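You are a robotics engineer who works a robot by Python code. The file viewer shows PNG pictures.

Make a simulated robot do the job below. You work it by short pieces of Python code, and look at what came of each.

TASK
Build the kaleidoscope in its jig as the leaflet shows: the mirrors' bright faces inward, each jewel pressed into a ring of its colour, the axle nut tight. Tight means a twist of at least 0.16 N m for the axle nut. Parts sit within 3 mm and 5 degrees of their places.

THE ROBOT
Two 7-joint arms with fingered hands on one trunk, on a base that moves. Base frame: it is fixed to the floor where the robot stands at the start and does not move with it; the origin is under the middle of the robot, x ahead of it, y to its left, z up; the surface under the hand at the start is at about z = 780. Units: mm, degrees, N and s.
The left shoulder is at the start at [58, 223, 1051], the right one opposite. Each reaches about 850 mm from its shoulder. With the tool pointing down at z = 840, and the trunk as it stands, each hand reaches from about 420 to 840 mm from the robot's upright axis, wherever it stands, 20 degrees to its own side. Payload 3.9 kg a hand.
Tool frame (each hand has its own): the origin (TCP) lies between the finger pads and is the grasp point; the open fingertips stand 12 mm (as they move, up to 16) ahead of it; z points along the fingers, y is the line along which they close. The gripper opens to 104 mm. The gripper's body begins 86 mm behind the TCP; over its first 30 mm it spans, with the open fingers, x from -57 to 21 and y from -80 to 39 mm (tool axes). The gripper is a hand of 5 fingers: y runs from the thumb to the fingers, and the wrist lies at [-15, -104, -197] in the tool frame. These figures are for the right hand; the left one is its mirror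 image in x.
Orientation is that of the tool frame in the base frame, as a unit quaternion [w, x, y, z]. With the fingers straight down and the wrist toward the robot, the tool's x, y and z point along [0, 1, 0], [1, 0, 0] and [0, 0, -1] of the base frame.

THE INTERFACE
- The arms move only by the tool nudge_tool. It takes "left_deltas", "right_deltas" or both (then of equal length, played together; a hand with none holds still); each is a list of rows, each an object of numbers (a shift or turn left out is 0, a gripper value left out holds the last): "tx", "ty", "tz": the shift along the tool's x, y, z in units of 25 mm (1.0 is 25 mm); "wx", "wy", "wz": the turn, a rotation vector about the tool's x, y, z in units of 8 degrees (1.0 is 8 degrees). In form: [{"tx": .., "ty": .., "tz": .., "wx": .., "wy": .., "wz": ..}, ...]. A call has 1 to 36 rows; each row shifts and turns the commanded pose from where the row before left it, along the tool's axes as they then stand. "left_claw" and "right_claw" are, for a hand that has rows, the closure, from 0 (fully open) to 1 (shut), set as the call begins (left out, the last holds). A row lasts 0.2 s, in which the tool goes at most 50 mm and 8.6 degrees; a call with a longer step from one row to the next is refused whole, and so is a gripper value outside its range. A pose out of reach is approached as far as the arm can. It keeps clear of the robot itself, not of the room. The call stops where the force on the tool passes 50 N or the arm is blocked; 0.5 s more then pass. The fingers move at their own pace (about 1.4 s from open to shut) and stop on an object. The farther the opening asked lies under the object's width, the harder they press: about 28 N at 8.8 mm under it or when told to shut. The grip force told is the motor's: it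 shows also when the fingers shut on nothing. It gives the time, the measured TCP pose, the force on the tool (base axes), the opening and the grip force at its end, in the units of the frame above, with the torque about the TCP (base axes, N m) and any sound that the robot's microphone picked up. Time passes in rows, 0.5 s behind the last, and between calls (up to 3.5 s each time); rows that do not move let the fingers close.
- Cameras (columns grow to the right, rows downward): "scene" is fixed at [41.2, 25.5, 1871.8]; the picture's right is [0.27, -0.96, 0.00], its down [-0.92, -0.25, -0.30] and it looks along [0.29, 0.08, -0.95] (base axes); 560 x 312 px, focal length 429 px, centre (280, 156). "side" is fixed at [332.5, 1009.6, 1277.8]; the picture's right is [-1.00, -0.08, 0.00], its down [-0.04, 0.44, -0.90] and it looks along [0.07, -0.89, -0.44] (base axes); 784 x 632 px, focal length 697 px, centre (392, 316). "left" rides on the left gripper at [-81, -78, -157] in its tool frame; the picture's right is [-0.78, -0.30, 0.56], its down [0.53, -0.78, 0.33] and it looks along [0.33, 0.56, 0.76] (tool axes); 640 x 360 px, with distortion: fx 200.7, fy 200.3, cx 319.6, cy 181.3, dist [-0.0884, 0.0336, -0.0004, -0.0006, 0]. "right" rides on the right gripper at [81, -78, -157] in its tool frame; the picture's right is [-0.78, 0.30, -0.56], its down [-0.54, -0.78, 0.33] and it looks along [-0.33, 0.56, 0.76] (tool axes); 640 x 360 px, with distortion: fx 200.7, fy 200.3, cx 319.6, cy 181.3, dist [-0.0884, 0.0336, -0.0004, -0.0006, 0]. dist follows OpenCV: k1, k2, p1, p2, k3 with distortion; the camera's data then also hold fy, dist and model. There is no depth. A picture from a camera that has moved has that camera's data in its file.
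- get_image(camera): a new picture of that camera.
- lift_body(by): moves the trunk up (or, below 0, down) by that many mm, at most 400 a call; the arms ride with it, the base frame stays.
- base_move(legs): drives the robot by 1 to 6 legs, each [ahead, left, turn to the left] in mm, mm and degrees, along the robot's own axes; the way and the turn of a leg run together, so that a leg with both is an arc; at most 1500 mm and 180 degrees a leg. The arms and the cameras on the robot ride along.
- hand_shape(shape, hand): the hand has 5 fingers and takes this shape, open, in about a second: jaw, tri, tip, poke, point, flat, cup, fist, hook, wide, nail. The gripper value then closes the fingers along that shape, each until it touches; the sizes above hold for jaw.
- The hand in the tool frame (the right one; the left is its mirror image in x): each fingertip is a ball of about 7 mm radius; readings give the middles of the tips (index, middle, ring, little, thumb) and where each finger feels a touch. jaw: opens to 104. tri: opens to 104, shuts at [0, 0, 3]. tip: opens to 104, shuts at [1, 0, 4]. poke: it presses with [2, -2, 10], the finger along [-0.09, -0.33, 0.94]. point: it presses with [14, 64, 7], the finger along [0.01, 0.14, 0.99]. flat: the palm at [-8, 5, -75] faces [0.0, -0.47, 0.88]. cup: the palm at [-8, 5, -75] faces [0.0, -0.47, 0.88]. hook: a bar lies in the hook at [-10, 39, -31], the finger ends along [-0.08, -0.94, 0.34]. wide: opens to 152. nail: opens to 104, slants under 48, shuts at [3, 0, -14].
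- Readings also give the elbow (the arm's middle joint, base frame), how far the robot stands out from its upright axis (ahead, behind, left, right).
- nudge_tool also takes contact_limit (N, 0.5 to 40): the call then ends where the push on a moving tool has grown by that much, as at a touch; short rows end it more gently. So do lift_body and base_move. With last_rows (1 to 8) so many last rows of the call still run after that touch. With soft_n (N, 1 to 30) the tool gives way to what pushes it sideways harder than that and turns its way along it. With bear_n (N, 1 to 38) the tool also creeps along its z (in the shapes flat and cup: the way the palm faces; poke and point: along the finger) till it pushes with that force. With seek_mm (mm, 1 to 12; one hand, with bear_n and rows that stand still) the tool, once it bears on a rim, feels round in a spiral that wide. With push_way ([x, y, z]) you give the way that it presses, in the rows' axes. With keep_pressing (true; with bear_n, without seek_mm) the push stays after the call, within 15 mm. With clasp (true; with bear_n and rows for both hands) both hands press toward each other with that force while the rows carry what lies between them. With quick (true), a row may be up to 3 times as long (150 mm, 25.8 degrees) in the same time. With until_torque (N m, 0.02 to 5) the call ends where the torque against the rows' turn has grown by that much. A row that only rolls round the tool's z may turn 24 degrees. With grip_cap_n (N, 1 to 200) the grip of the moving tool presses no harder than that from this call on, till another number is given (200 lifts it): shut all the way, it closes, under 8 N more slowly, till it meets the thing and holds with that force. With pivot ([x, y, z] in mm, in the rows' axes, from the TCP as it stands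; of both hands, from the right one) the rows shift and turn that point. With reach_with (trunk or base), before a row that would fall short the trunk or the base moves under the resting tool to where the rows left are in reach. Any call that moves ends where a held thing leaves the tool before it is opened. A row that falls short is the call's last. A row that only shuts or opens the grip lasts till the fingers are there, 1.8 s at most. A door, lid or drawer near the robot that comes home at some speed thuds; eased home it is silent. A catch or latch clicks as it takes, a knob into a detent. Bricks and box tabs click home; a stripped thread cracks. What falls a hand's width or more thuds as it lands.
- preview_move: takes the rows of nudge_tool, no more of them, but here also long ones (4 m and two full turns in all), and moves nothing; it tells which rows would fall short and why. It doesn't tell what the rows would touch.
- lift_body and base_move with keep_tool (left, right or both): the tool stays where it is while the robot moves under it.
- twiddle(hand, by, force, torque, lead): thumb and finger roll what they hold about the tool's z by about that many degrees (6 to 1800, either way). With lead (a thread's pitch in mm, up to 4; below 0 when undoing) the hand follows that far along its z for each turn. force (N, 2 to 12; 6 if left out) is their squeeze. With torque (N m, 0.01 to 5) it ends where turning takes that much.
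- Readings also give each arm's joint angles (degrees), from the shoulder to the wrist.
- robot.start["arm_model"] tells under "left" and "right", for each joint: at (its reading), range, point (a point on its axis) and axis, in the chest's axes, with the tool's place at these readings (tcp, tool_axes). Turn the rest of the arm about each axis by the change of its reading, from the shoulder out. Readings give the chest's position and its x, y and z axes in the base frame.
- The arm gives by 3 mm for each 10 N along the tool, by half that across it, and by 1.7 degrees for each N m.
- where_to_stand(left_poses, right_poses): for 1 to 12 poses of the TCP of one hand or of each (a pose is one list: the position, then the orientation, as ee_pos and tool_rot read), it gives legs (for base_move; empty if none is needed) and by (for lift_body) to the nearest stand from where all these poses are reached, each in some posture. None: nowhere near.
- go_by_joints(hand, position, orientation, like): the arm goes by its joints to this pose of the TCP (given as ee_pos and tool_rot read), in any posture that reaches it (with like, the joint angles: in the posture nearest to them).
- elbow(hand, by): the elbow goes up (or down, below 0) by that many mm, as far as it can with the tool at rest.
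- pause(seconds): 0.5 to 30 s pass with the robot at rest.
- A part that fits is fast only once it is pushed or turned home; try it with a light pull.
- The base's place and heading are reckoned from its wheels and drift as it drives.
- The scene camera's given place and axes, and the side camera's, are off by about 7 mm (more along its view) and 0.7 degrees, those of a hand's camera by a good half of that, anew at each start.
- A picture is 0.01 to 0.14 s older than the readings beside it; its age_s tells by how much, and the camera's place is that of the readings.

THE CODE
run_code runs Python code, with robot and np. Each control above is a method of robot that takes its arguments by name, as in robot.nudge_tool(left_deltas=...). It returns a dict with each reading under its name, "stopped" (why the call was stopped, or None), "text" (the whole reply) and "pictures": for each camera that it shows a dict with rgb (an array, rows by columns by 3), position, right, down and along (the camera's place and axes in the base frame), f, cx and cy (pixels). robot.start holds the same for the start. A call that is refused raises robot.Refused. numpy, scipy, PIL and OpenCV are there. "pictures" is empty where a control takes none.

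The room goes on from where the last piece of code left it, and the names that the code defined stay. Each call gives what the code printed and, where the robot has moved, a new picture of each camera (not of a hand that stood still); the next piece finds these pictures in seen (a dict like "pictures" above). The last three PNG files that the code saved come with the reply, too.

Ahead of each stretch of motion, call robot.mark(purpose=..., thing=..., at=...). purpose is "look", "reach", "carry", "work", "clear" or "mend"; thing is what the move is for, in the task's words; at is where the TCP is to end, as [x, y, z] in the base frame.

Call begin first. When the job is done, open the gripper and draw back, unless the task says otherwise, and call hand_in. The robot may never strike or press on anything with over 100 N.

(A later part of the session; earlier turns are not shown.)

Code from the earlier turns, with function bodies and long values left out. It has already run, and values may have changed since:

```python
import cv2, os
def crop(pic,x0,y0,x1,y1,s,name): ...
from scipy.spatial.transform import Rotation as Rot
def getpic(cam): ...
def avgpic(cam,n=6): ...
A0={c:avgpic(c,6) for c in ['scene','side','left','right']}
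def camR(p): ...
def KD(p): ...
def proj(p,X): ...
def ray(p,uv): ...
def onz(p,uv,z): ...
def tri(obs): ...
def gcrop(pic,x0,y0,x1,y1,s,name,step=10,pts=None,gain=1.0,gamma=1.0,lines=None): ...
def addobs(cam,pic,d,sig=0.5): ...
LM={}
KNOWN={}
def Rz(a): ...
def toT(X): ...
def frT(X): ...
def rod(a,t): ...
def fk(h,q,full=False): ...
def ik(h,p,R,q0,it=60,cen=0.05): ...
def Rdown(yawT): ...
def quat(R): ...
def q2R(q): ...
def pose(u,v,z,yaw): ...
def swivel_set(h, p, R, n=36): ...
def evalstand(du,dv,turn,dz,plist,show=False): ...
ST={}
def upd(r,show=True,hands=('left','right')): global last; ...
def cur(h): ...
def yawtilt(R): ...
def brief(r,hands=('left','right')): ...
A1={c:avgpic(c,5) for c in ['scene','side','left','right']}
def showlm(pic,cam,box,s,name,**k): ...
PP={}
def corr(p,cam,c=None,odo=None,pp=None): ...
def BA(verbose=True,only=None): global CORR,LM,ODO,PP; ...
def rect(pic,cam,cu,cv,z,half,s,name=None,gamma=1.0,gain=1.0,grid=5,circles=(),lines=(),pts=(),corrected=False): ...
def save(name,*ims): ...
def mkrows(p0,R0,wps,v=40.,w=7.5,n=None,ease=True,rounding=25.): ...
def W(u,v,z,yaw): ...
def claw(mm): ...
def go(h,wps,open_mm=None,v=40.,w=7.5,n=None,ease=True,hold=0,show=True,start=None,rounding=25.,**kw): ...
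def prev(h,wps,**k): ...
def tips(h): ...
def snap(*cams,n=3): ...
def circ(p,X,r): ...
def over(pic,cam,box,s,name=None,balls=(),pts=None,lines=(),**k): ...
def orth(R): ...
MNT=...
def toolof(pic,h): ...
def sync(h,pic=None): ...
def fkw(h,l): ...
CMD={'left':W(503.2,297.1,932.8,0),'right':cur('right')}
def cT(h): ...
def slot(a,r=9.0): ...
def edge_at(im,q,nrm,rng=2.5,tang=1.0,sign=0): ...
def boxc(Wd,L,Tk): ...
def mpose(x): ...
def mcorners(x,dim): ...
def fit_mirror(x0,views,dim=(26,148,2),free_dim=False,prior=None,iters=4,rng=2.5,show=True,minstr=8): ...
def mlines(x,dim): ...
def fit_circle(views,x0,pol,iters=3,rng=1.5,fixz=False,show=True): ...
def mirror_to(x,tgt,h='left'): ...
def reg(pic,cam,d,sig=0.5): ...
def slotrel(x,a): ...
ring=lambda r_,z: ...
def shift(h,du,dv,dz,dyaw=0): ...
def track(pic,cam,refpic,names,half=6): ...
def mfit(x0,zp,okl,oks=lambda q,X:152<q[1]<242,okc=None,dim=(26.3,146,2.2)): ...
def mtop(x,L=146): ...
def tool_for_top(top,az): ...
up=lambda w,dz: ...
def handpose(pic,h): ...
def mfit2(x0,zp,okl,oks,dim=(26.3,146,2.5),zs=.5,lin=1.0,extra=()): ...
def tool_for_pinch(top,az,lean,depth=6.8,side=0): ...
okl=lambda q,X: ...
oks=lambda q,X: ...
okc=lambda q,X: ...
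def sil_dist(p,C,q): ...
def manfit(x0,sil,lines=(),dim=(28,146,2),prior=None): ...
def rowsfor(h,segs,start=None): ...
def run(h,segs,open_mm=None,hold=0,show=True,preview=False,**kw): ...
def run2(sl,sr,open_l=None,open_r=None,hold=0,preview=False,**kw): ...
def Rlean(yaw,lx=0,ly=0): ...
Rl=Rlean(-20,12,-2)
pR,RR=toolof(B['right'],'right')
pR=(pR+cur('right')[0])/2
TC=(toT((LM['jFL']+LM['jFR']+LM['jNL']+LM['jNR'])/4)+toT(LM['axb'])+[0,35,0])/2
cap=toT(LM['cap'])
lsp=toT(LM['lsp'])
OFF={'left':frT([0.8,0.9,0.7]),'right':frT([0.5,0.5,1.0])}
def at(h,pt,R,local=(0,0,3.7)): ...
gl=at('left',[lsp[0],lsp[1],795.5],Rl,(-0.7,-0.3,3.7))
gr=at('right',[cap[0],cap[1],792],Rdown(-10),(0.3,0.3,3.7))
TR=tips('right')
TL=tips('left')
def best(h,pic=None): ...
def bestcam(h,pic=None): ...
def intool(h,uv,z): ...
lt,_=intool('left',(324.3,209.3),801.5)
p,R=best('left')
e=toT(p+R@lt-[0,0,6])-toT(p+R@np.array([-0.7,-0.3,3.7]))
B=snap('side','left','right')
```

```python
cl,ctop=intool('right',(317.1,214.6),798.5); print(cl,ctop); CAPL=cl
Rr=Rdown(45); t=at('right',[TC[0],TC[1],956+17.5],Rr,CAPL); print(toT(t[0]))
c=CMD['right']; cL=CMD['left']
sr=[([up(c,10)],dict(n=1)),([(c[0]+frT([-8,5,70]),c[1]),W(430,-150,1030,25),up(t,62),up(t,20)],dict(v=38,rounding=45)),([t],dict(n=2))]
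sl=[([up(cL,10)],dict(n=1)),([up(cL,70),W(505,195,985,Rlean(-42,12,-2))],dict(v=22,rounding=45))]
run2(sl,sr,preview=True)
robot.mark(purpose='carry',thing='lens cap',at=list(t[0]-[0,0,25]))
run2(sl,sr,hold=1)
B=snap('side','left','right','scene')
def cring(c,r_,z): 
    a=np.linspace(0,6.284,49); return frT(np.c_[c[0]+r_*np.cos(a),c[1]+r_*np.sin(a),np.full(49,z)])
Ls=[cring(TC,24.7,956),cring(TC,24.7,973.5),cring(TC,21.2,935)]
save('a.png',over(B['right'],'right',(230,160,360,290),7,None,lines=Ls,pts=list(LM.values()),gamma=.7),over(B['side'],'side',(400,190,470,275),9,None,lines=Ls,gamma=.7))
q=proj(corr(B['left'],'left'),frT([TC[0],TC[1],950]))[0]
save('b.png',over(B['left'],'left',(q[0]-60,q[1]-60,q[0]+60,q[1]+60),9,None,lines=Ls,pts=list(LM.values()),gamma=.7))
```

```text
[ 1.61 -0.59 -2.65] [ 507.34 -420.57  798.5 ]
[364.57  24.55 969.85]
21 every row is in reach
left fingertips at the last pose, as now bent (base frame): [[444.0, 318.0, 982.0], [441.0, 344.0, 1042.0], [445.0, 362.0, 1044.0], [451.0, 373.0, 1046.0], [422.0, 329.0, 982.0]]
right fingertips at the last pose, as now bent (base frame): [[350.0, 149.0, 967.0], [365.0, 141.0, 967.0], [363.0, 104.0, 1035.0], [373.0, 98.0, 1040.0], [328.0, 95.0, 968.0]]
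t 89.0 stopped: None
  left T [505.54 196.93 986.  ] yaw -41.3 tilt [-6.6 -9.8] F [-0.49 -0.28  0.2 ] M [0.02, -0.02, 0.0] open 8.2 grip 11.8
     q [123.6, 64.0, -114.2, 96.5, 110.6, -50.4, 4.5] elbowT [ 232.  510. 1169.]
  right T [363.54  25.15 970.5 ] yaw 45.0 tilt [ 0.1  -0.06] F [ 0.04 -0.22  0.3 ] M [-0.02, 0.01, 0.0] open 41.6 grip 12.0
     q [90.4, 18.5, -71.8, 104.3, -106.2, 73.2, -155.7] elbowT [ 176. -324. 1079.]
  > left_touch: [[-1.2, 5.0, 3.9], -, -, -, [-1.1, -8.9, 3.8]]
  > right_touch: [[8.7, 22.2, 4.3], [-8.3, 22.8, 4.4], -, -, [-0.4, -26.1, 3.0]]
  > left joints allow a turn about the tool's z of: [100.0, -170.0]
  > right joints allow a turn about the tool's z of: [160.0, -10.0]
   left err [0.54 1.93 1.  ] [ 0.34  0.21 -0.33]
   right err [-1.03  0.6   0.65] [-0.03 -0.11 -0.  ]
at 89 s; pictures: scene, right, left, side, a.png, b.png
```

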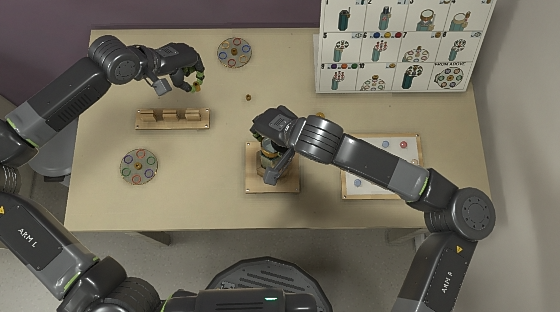

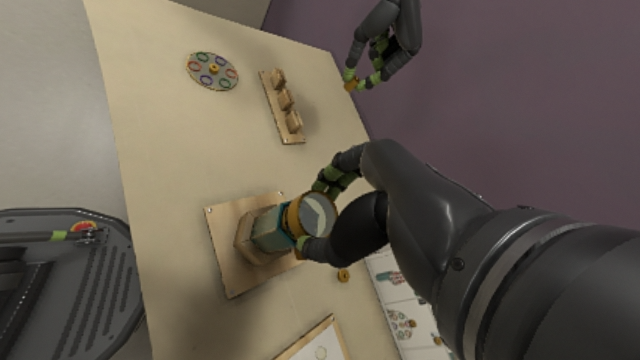

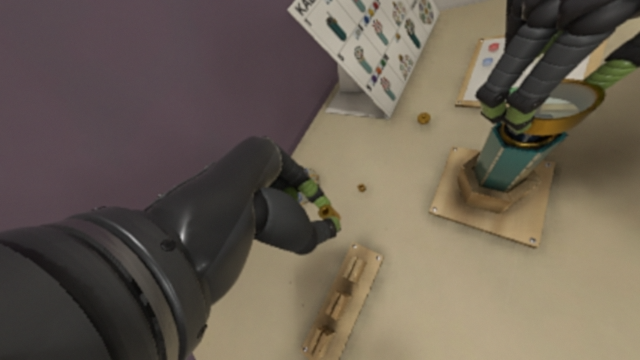

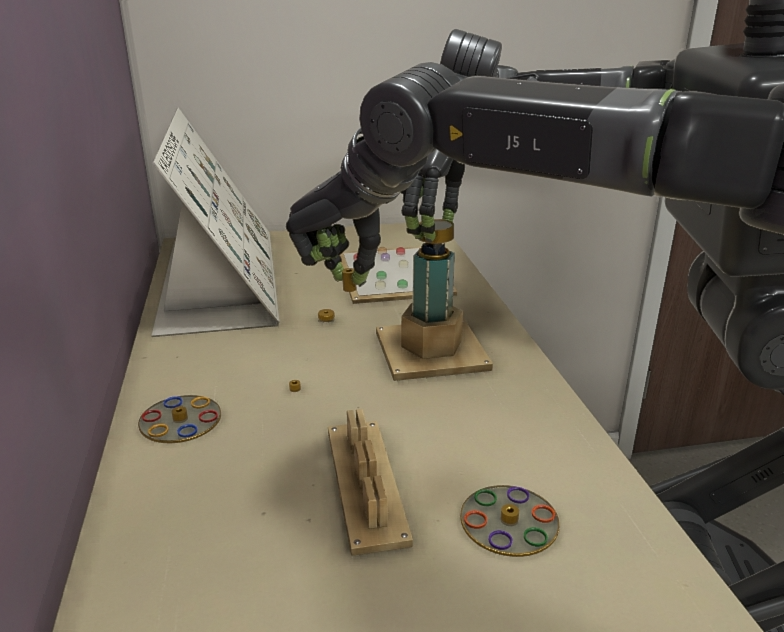

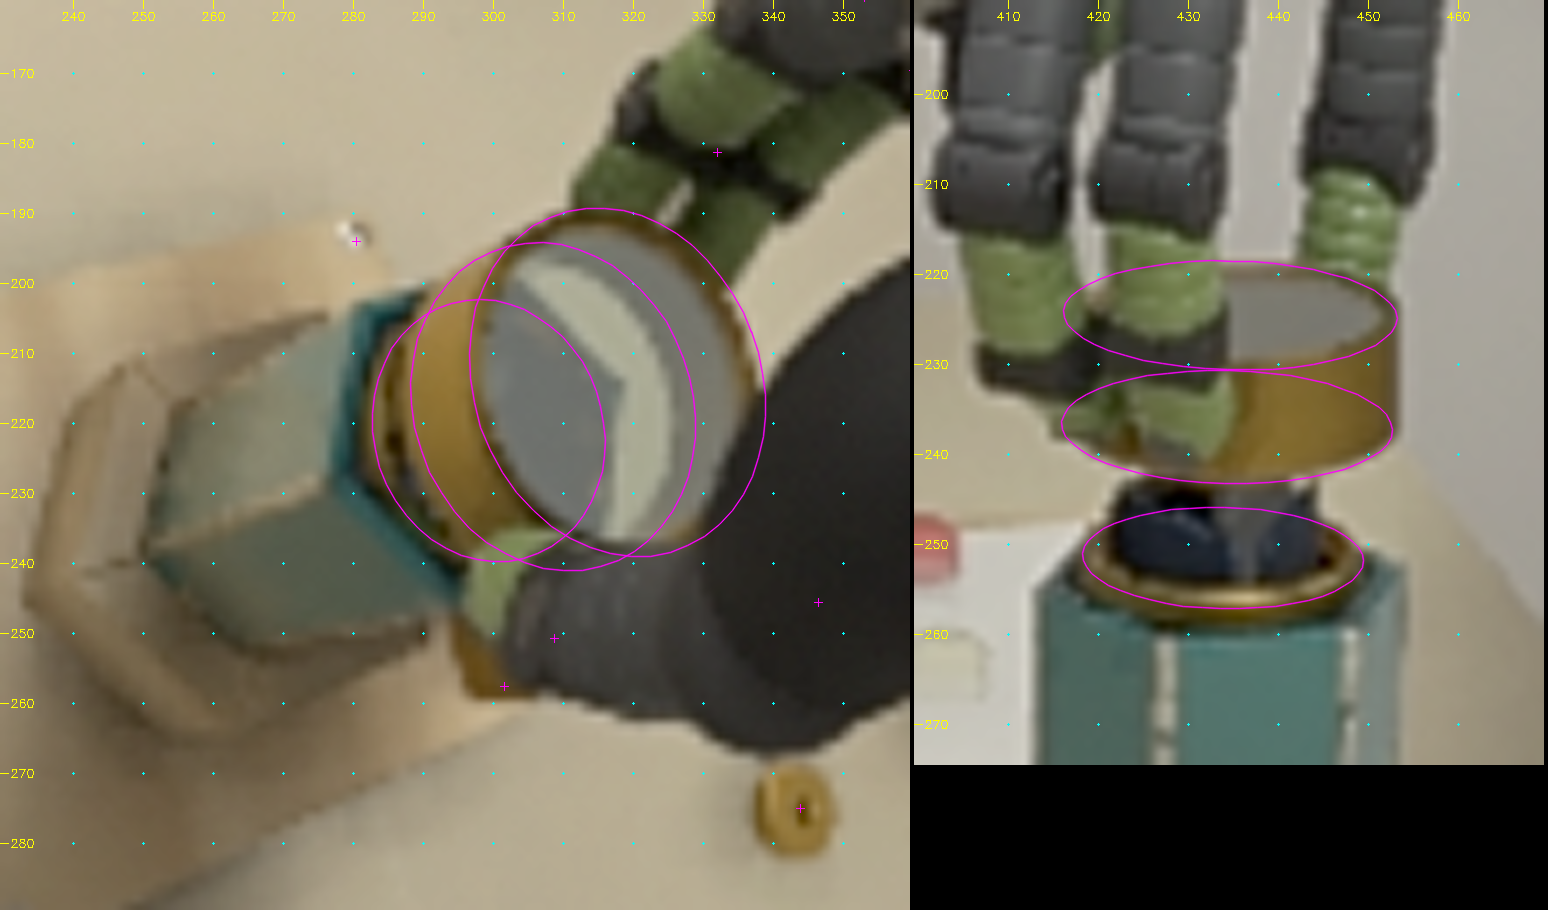

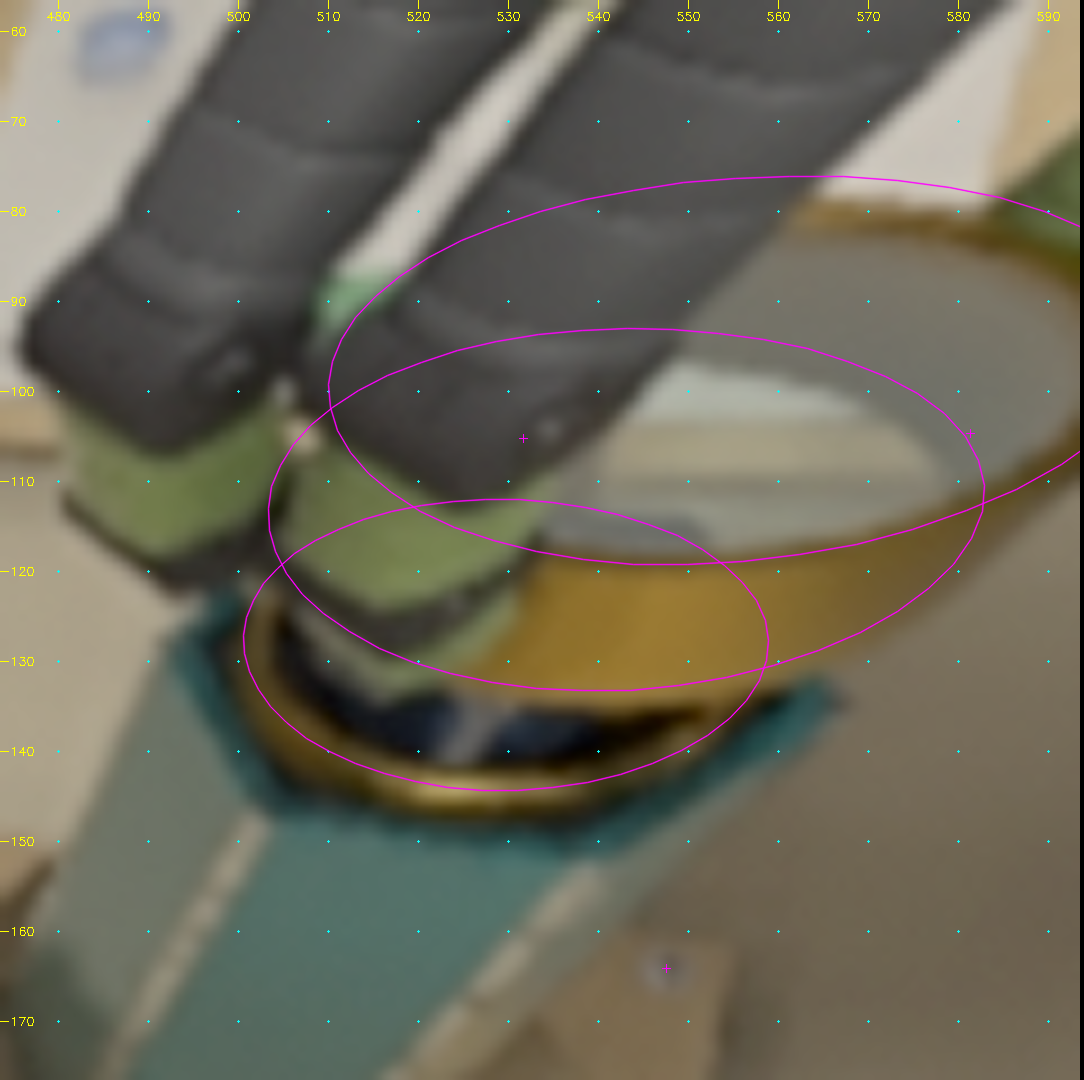

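```python
def patches(pic,cam,names,half=9,s=9):
    p=corr(pic,cam); ims=[]
    for n in names:
        q=proj(p,LM[n])[0]
        if not(half<q[0]<640-half and half<q[1]<360-half): continue
        x0,y0=int(round(q[0]))-half,int(round(q[1]))-half
        c=gcrop(pic,x0,y0,x0+2*half+1,y0+2*half+1,s,None,step=0,pts=[q],gamma=.9); cv2.putText(c,'%s %.1f,%.1f'%(n,q[0],q[1]),(2,12),0,0.42,(255,255,0),1); ims.append(c)
    while len(ims)%6: ims.append(np.zeros_like(ims[0]))
    return np.vstack([np.hstack(ims[i:i+6]) for i in range(0,len(ims),6)])
save('a.png',patches(B['right'],'right',['jFL','jNL','jNR','nut','hub2','d2OF','d2GR','d2PR','d2ON','rFR','rNR','tFL'],s=12))
save('b.png',patches(B['left'],'left',['jFL','jNL','jNR','jFR','nut','ssp','rFR','rNR','tFL','tFR'],s=12))
```

```text
at 89 s; pictures: a.png, b.png
```

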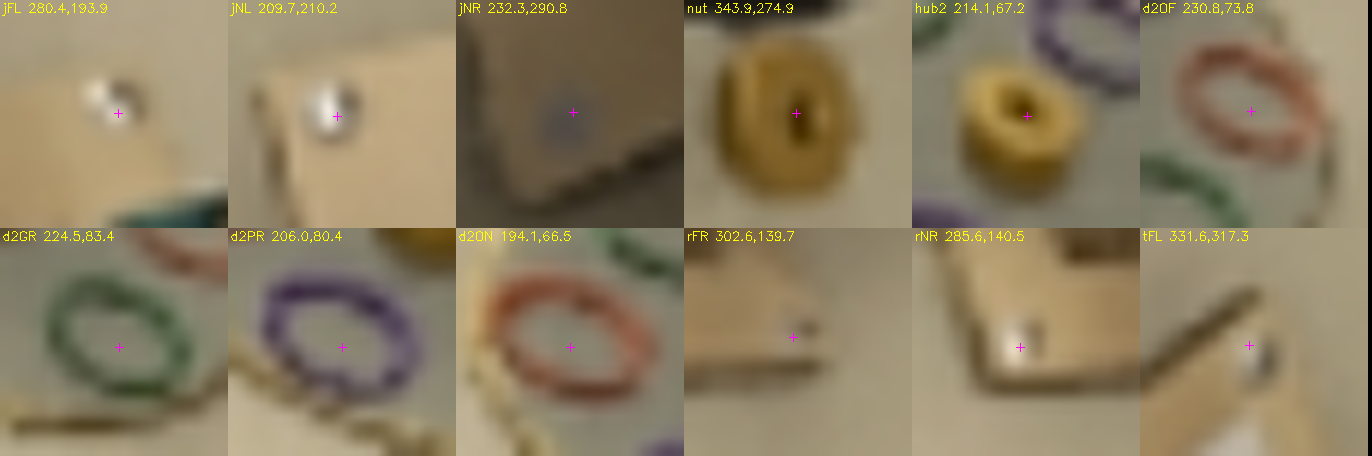

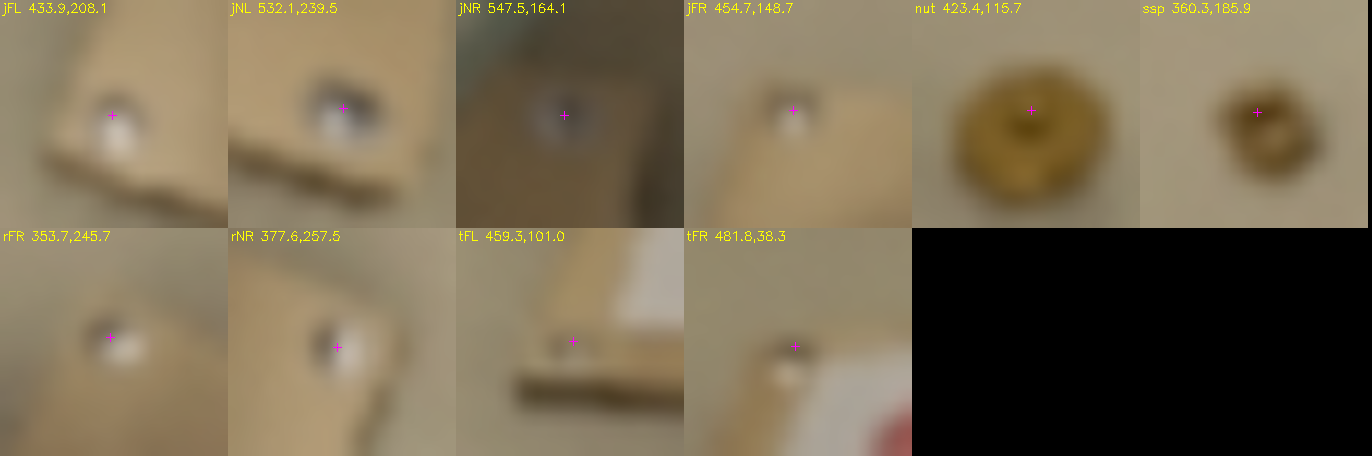

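```python
def addoff(cam,pic,d,sig=0.45):
    p=corr(pic,cam); addobs(cam,pic,{k:proj(p,LM[k])[0]+np.array(v) for k,v in d.items()},sig)
addoff('right',B['right'],dict(jFL=(-.3,-.75),jNL=(-.3,-.55),jNR=(-.4,.6),nut=(.3,.3),hub2=(-.5,-.8),d2OF=(0,-.85),d2GR=(-.1,-.9),d2PR=(-.2,-.8),d2ON=(0,-.8),rFR=(.5,-.4),rNR=(-.1,-.3),tFL=(.4,.9)))
addoff('left',B['left'],dict(jFL=(.4,.8),jNL=(0,.5),jNR=(0,.1),jFR=(0,.3),nut=(-.2,1),ssp=(.5,.6),rFR=(.5,.4),rNR=(.3,0),tFL=(-.2,.8),tFR=(-.3,1.1)))
BA(only=['axle','axb','ssp','hub1','hub2','nut'])
TC=(toT((LM['jFL']+LM['jFR']+LM['jNL']+LM['jNR'])/4)+toT(LM['axb'])+[0,35,0])/2; print(TC)
RREF=B['right']; LREF=B['left']
print('hand',toT(handpose(B['right'],'right')[0]),toT(handpose(B['right'],'right')[0]+handpose(B['right'],'right')[1]@CAPL))
Ls=[cring(TC,24.7,956),cring(TC,24.7,973.5),cring(TC,21.2,935),cring(TC,21.2,931)]
save('a.png',over(B['right'],'right',(270,180,345,255),11,None,lines=Ls,gamma=.7,step=5),over(B['side'],'side',(408,212,462,266),13,None,lines=Ls,gamma=.7,step=5))
save('b.png',over(B['left'],'left',(485,70,615,160),11,None,lines=Ls,gamma=.7,step=5))
save('c.png',rect(B['right'],'right',TC[0],TC[1],974,34,11,gamma=.7,circles=[(TC[0],TC[1],24.7),(TC[0],TC[1],21.5)]),rect(B['left'],'left',TC[0],TC[1],974,34,11,gamma=.7,circles=[(TC[0],TC[1],24.7),(TC[0],TC[1],21.5)]))
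```

```text
scene [-0.73  2.04  1.34  0.    0.56  0.57] [2.27 2.19 1.43 0.11 0.11 0.1 ]
side [ 1.16 -0.26 -2.03 -0.21  0.32  0.09] [1.69 1.06 1.75 0.06 0.09 0.1 ]
left [-1.57  5.85 -1.07 -0.23 -0.14  0.12] [0.69 0.66 0.63 0.08 0.09 0.07]
right [ 1.89  3.05 -5.29  0.29 -0.21  0.03] [0.88 0.91 0.83 0.12 0.13 0.09]
odo [ 0.66  0.35 -0.05]
axle [363.49  -9.31 995.22] [0.45 0.52 0.73]
axb [363.57  -9.37 930.92] [0.43 0.49 0.7 ]
ssp [565.77  89.74 789.65] [0.52 0.55 0.75]
hub1 [709.94 131.8  792.46] [0.69 0.65 0.81]
hub2 [369.52 377.89 791.87] [0.65 0.77 0.81]
nut [ 502.52 -105.63  792.94] [0.53 0.55 0.79]
cost 56.85411744184253 [('left', 't1', array([-1.4, -0.3]))]
[363.45  25.59 861.03]
hand [362.27  24.34 970.62] [360.71  25.07 973.26]
at 89 s; pictures: a.png, b.png, c.png
```

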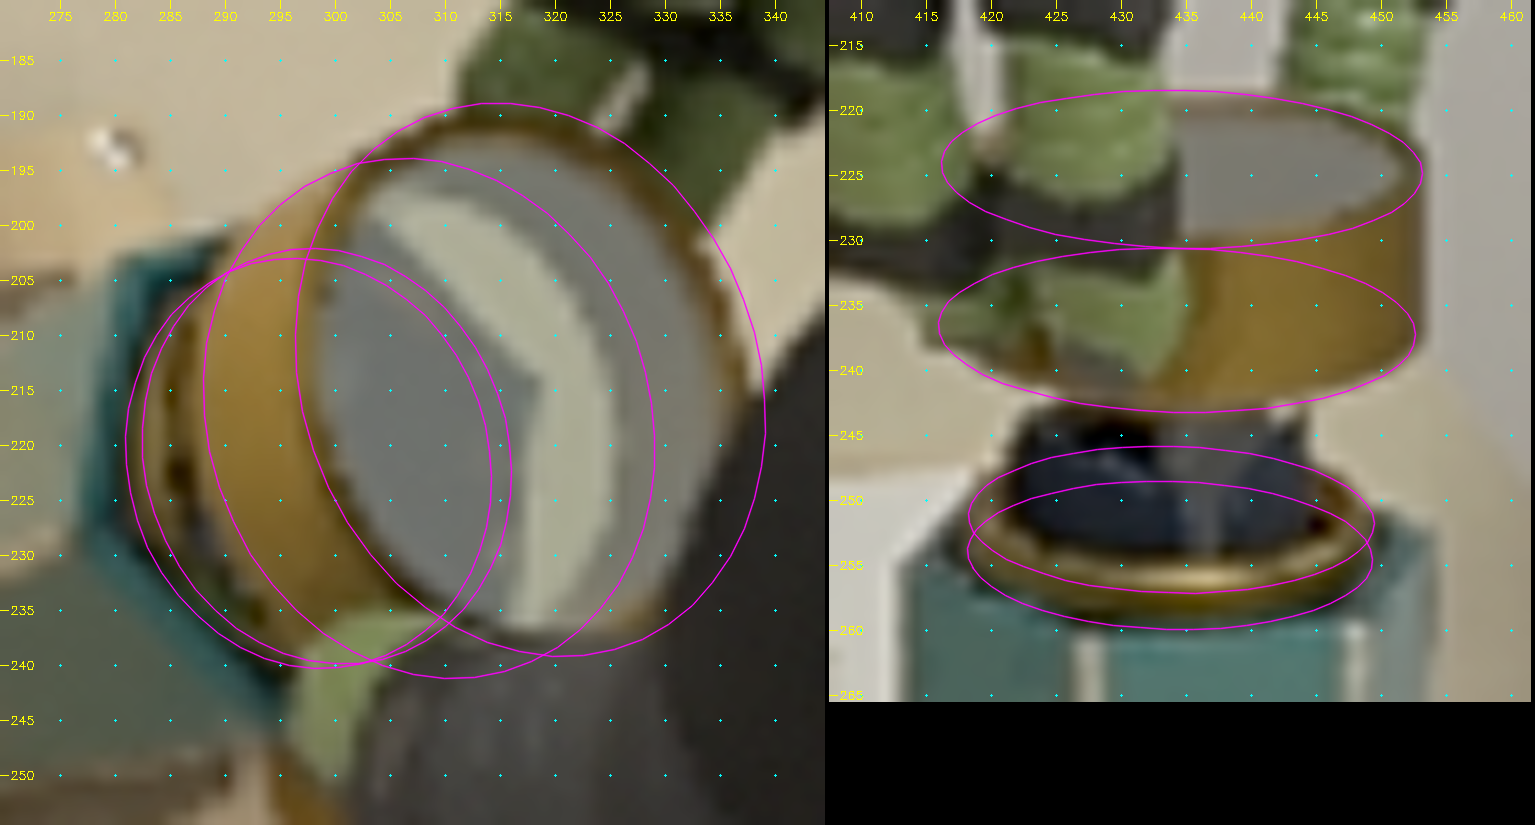

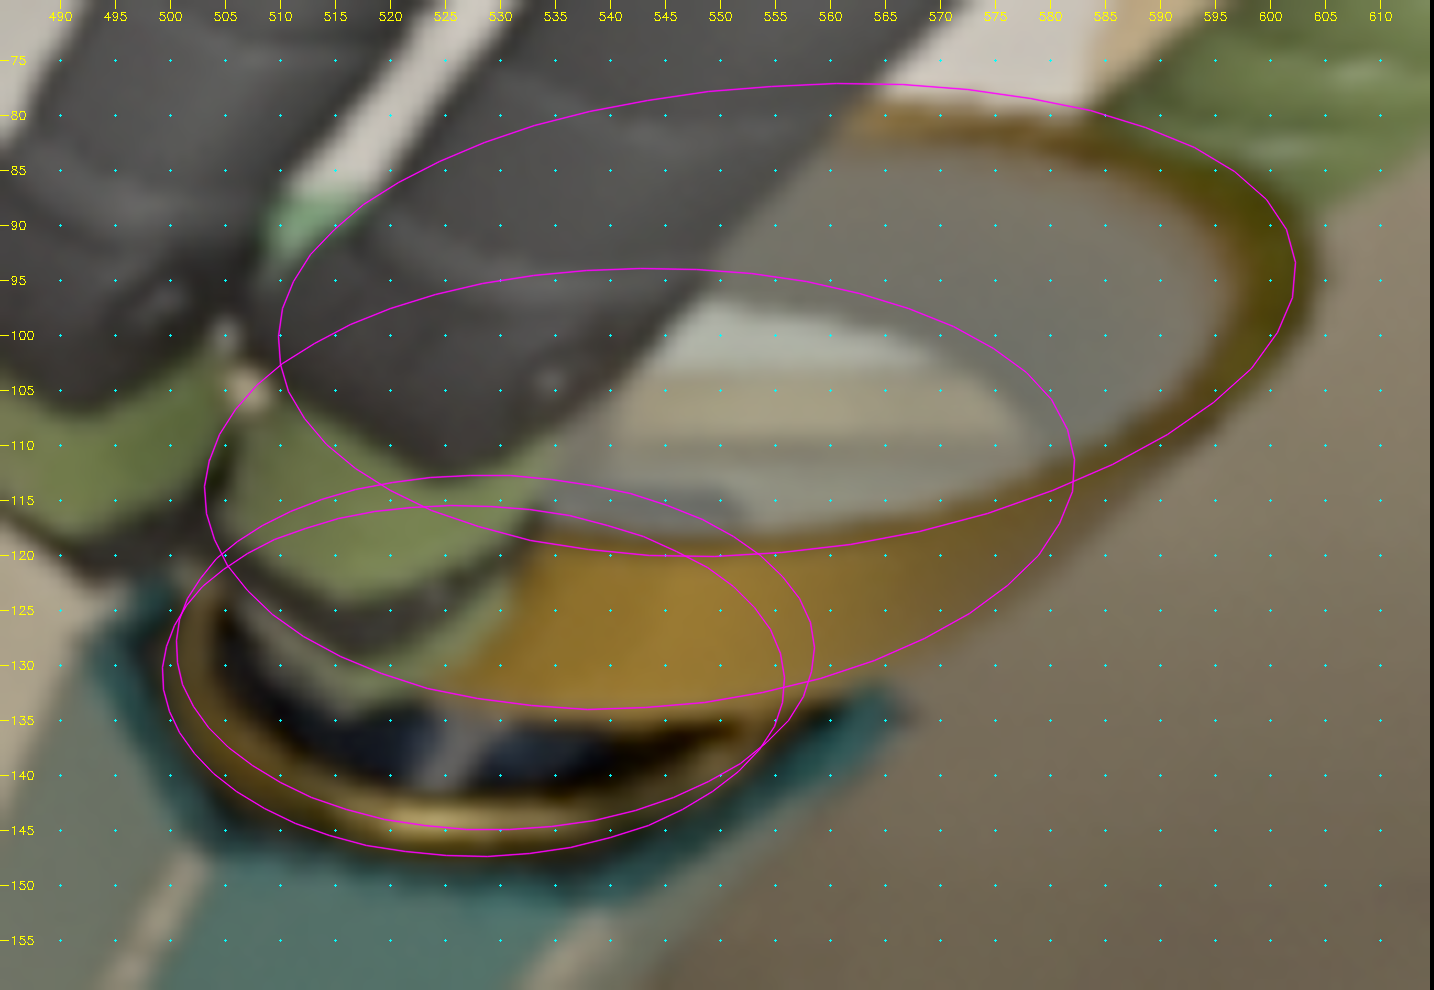

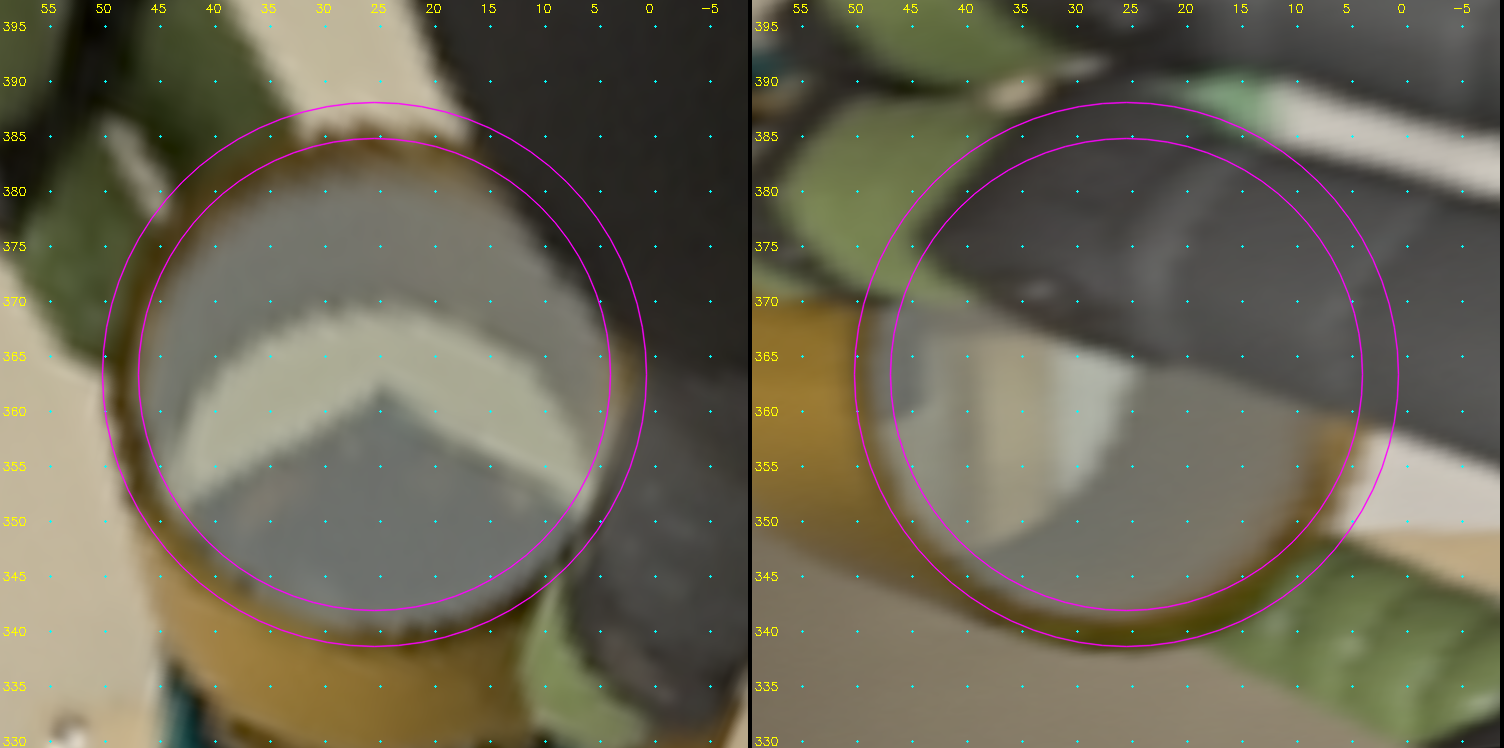

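```python
robot.mark(purpose='work',thing='lens cap',at=list(frT([364.5,25,945])))
run('right',[([shift('right',1.2,0.2,-6)],dict(n=2,ease=False)),([shift('right',1.2,0.2,-18)],dict(n=3,ease=False)),([shift('right',1.2,0.2,-28)],dict(n=8,ease=False))],hold=1,contact_limit=4,grip_cap_n=22)
B=snap('side','left','right')
zc=toT(best('right')[0])[2]+2.6; print(zc)
Ls=[cring(TC,24,zc-17.5),cring(TC,24,zc)]
save('a.png',over(B['right'],'right',(270,180,345,255),11,None,lines=Ls,gamma=.7,step=5),over(B['side'],'side',(408,222,462,276),13,None,lines=Ls,gamma=.7,step=5))
PP[id(B['left'])]=PP[id(LREF)]
save('b.png',over(B['left'],'left',(480,85,595,165),11,None,lines=Ls,gamma=.7,step=5))
```

```text
t 92.1 stopped: stopped in row 13 (right hand): the force on the tool changed by as much as was asked; the commanded pose now lies on the row's line, as far along as the tool got
  right T [365.91  25.84 948.8 ] yaw 45.0 tilt [0. 0.] F [-0.53  1.08  1.  ] M [-0.04, 0.01, 0.03] open 38.0 grip 21.8
     q [88.1, 18.7, -73.5, 104.3, -108.6, 71.1, -156.0] elbowT [ 174. -324. 1070.]
  > left_touch: [[-0.6, 5.2, 4.0], -, -, -, [-1.0, -9.3, 2.9]]
  > right_touch: [[7.5, 22.3, 3.4], [-8.8, 22.5, 4.2], -, -, [0.5, -25.7, 2.8]]
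  > right joints allow a turn about the tool's z of: [160.0, -10.0]
  > stopped in row 13 (right hand): the force on the tool changed by as much as was asked; the commanded pose now lies on the row's line, as far along as the tool got
   err T [0.14 1.09 6.95] rot [ 0.  0. -0.] rows 14
951.2018693830499
at 92 s; pictures: scene, right, side, a.png, b.png
```

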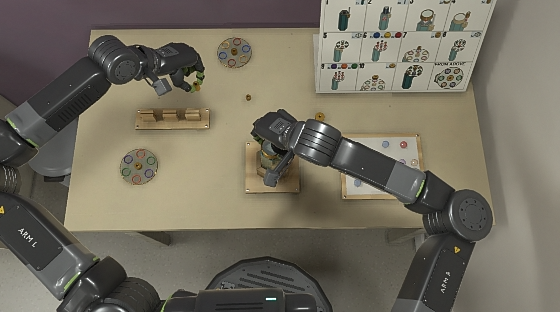

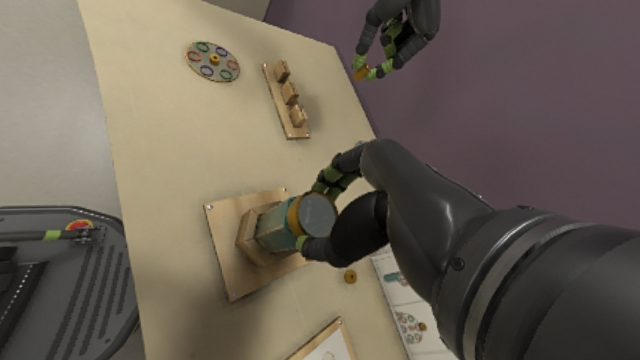

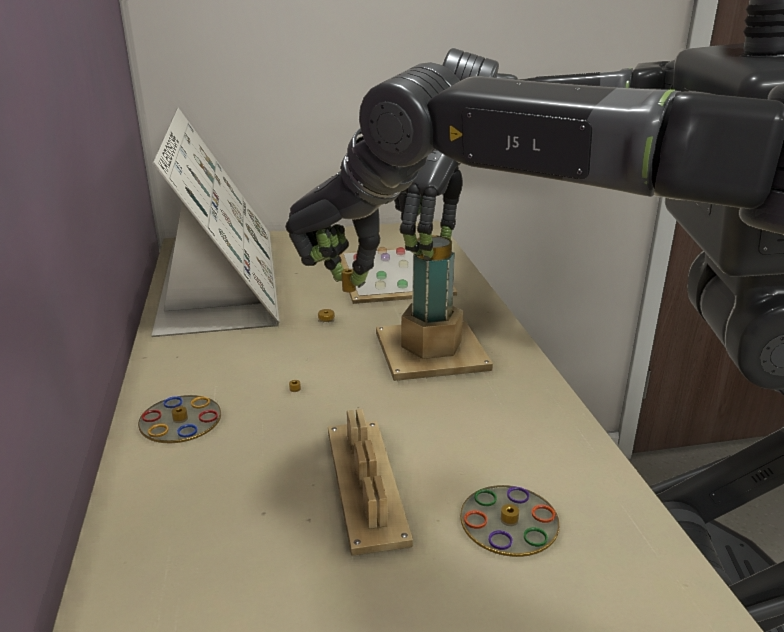

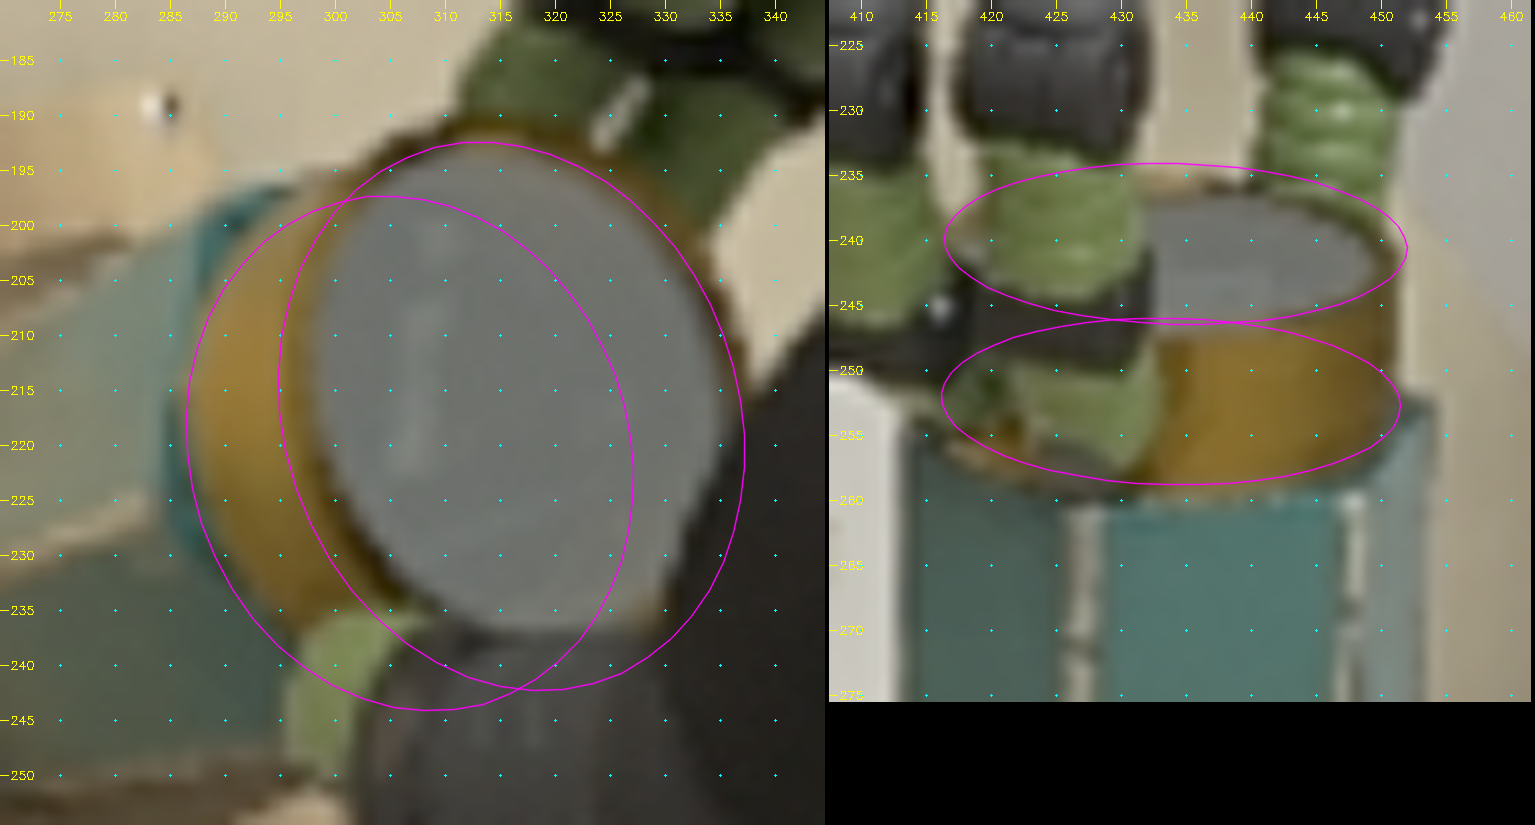

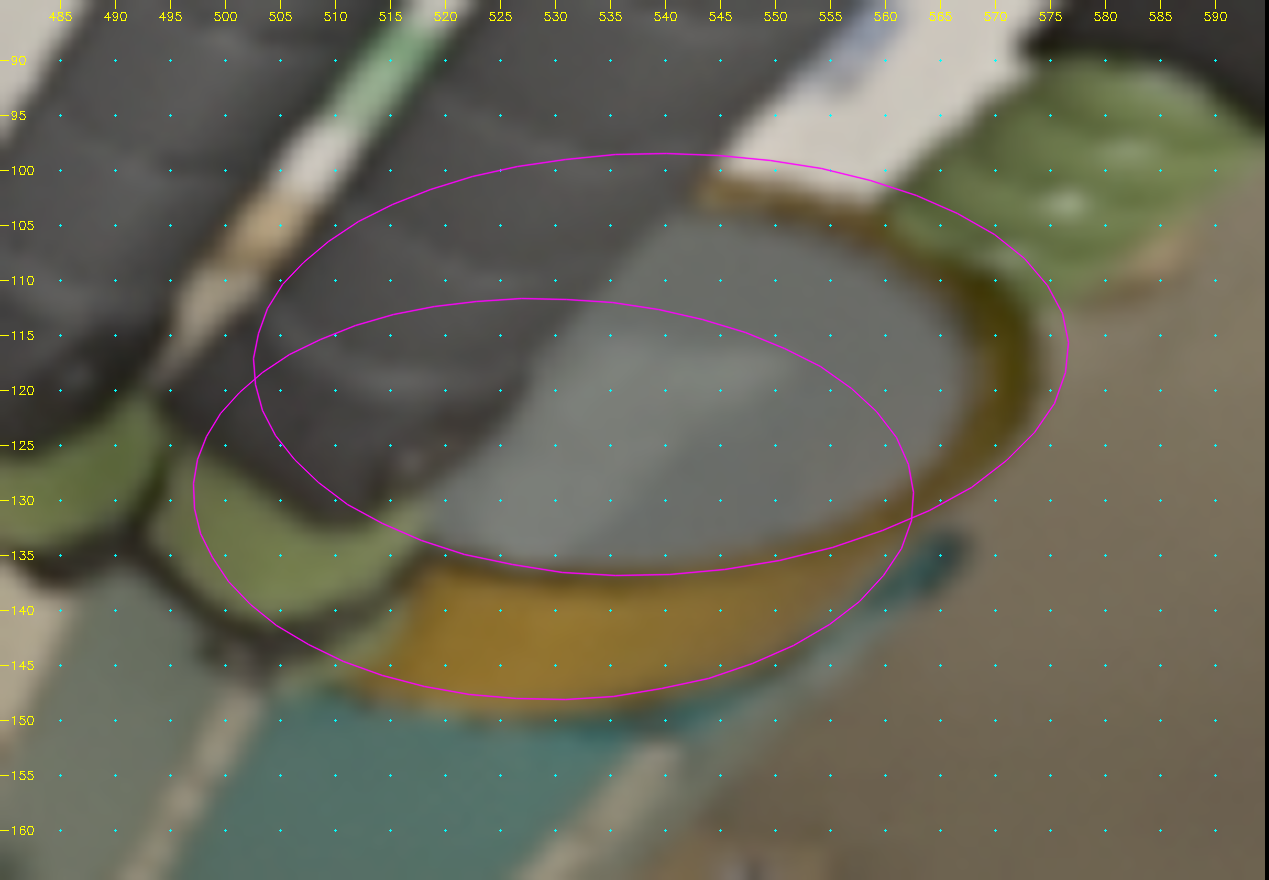

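```python
run('right',[([shift('right',0,0,0)],dict(n=6))],bear_n=15)
B=snap('side','left','right'); PP[id(B['left'])]=PP[id(LREF)]
Ls=[cring(TC,24,931),cring(TC,24,948.5)]
save('a.png',over(B['left'],'left',(480,85,595,165),8,None,lines=Ls,gamma=.7,step=5),over(B['side'],'side',(408,222,462,276),12,None,lines=Ls,gamma=.7,step=5))
```

```text
t 93.5 stopped: None
  right T [364.86  26.55 946.5 ] yaw 44.9 tilt [0.21 0.14] F [-2.27 -0.72 13.5 ] M [-0.09, 0.06, 0.01] open 38.5 grip 21.6
     q [87.9, 18.8, -73.6, 104.3, -108.9, 70.7, -156.1] elbowT [ 177. -321. 1067.]
  > left_mean force: [-0.13, -0.17, -0.32]
  > left_touch: [[-1.0, 4.9, 3.8], -, -, -, [-0.4, -9.5, 2.7]]
  > right_mean force: [-1.05, -0.27, 11.9]
  > right_touch: [[7.7, 22.1, 4.2], [-8.2, 22.0, 2.2], -, -, [-0.5, -26.0, 3.4]]
  > right joints allow a turn about the tool's z of: [170.0, -10.0]
  > heard: snap
   err T [-0.91  1.8  -2.3 ] rot [-0.25 -0.05  0.11] rows 6
at 94 s; pictures: scene, side, a.png
```

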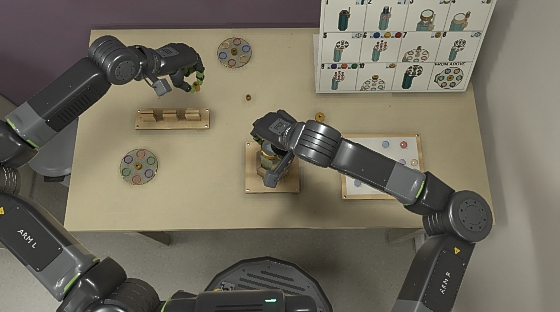

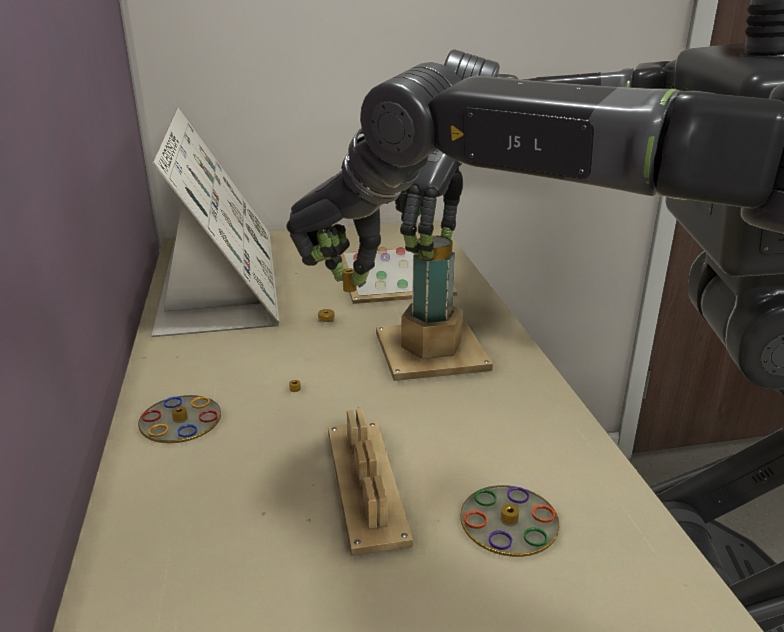

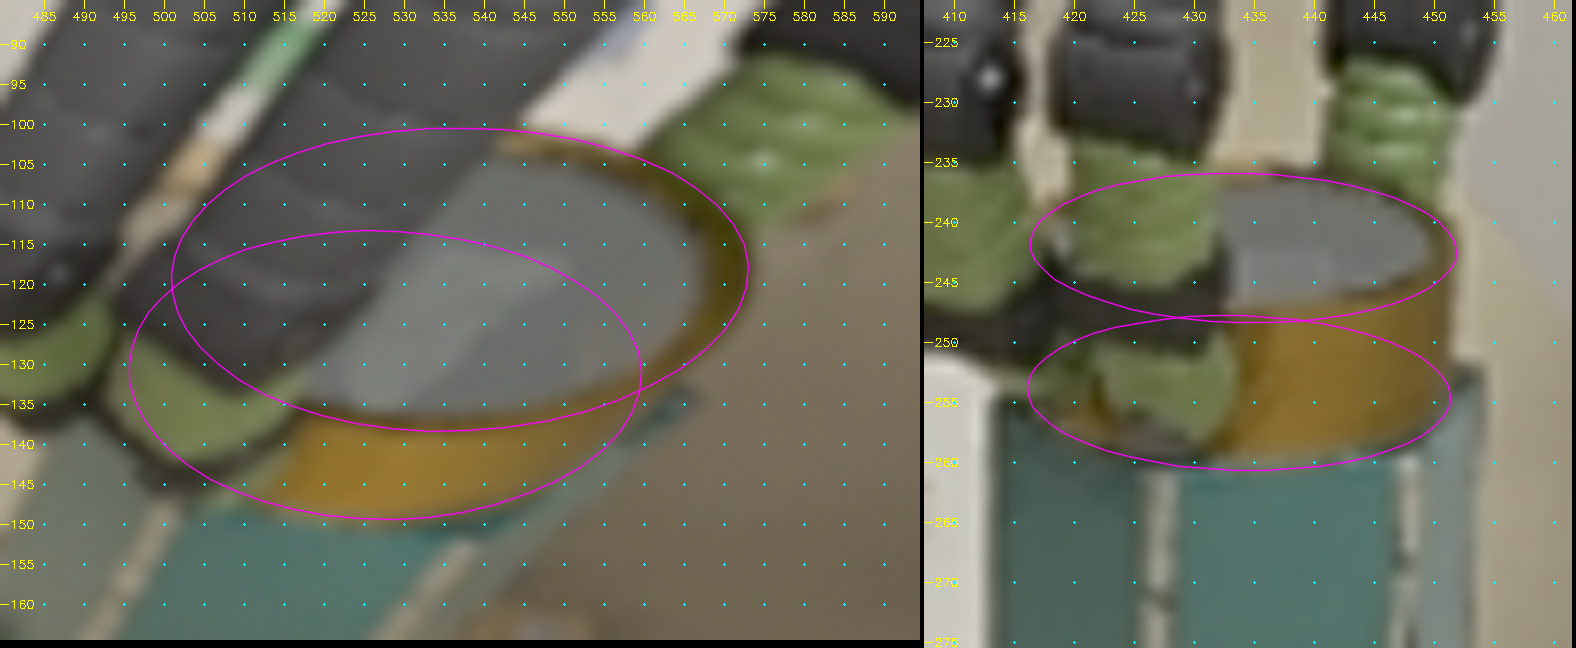

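```python
AX=(toT(LM['axle'])+toT(LM['axb']))/2; AXT=toT(LM['axle'])[2]; print(AX,AXT)
def raytool(h,uv):
    """camera origin and ray in the tool frame"""
    q=dict(B[h]); q['position']=MNT[h][0]; q['right'],q['down'],q['along']=MNT[h][1].T
    pc=corr(q,h,pp=np.zeros(6)); return pc['position'],ray(pc,uv)[0]
def toolcam(h):
    q=dict(A1[h]); q['position']=MNT[h][0]; q['right'],q['down'],q['along']=MNT[h][1].T; return corr(q,h,pp=np.zeros(6))
def onplane(h,uv,nrm,dist):
    o,d=raytool(h,uv); return o+d*(dist-o@nrm)/(d@nrm)
upL=Rl.T@np.array([0,0,1.]); SPL=onplane('left',(324.4,211),upL,801.5-799.0); print(SPL)
Rl2=Rlean(-10,12,-2); t=at('left',[AX[0],AX[1],AXT+14+20],Rl2,SPL); print(toT(t[0]))
c=CMD['right']; cL=CMD['left']
robot.mark(purpose='clear',thing='lens cap',at=list(frT([390,-290,900])))
run('right',[([shift('right',0,0,0)],dict(n=2)),([up(c,20)],dict(n=2)),([up(c,75),W(385,-130,1020,25),W(390,-290,900,10)],dict(v=38,rounding=45))],open_mm=62)
robot.mark(purpose='carry',thing='long spacer',at=list(t[0]-[0,0,78]))
run('left',[([(frT([410,60,1040]),Rlean(-20,12,-2)),t],dict(v=34,rounding=45))],hold=1)
B=snap('side','left','right','scene')
Ls=[cring(AX,6.5,AXT+14),cring(AX,6.5,AXT+34),frT([[AX[0],AX[1],931],[AX[0],AX[1],AXT]])]
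save('a.png',over(B['left'],'left',(305,185,395,275),10,None,lines=Ls,gamma=.7,step=5),over(B['side'],'side',(405,155,455,225),13,None,lines=Ls,gamma=.7,step=5))
save('b.png',over(B['right'],'right',(0,140,400,360),4,None,pts=list(LM.values())))
```

```text
[363.53  -9.34 963.07] 995.222576422861
[-2.24 -1.58 -2.14]
[ 364.67   -8.79 1026.02]
t 99.3 stopped: None
  right T [ 392.01 -291.48  893.9 ] yaw 10.1 tilt [-0.02 -0.49] F [ 0.29 -0.08  0.4 ] M [0.0, -0.04, 0.0] open 61.6 grip 0.2
     q [78.9, 54.2, -69.4, 101.9, -111.7, 63.9, -158.3] elbowT [  22. -455. 1053.]
  > left_touch: [[-0.3, 4.7, 4.2], -, -, -, [0.0, -8.9, 3.4]]
  > right joints allow a turn about the tool's z of: [340.0, -10.0]
   err T [ 2.01 -1.48 -6.1 ] rot [ 0.11 -0.47 -0.12] rows 17
t 102.6 stopped: None
  left T [ 366.54   -7.53 1026.3 ] yaw -9.5 tilt [ -0.19 -11.6 ] F [-0.02  0.32  0.9 ] M [0.0, -0.01, 0.0] open 7.9 grip 12.2
     q [137.6, 30.5, -113.5, 121.5, 78.7, -64.6, 104.4] elbowT [ 270.  358. 1286.]
  > left_touch: [[-0.8, 6.6, 3.9], -, -, -, [-2.2, -7.7, 3.2]]
  > left joints allow a turn about the tool's z of: [240.0, -130.0]
   err T [1.87 1.26 0.28] rot [ 0.17  0.46 -0.13] rows 11
at 103 s; pictures: scene, right, left, side, a.png, b.png
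```

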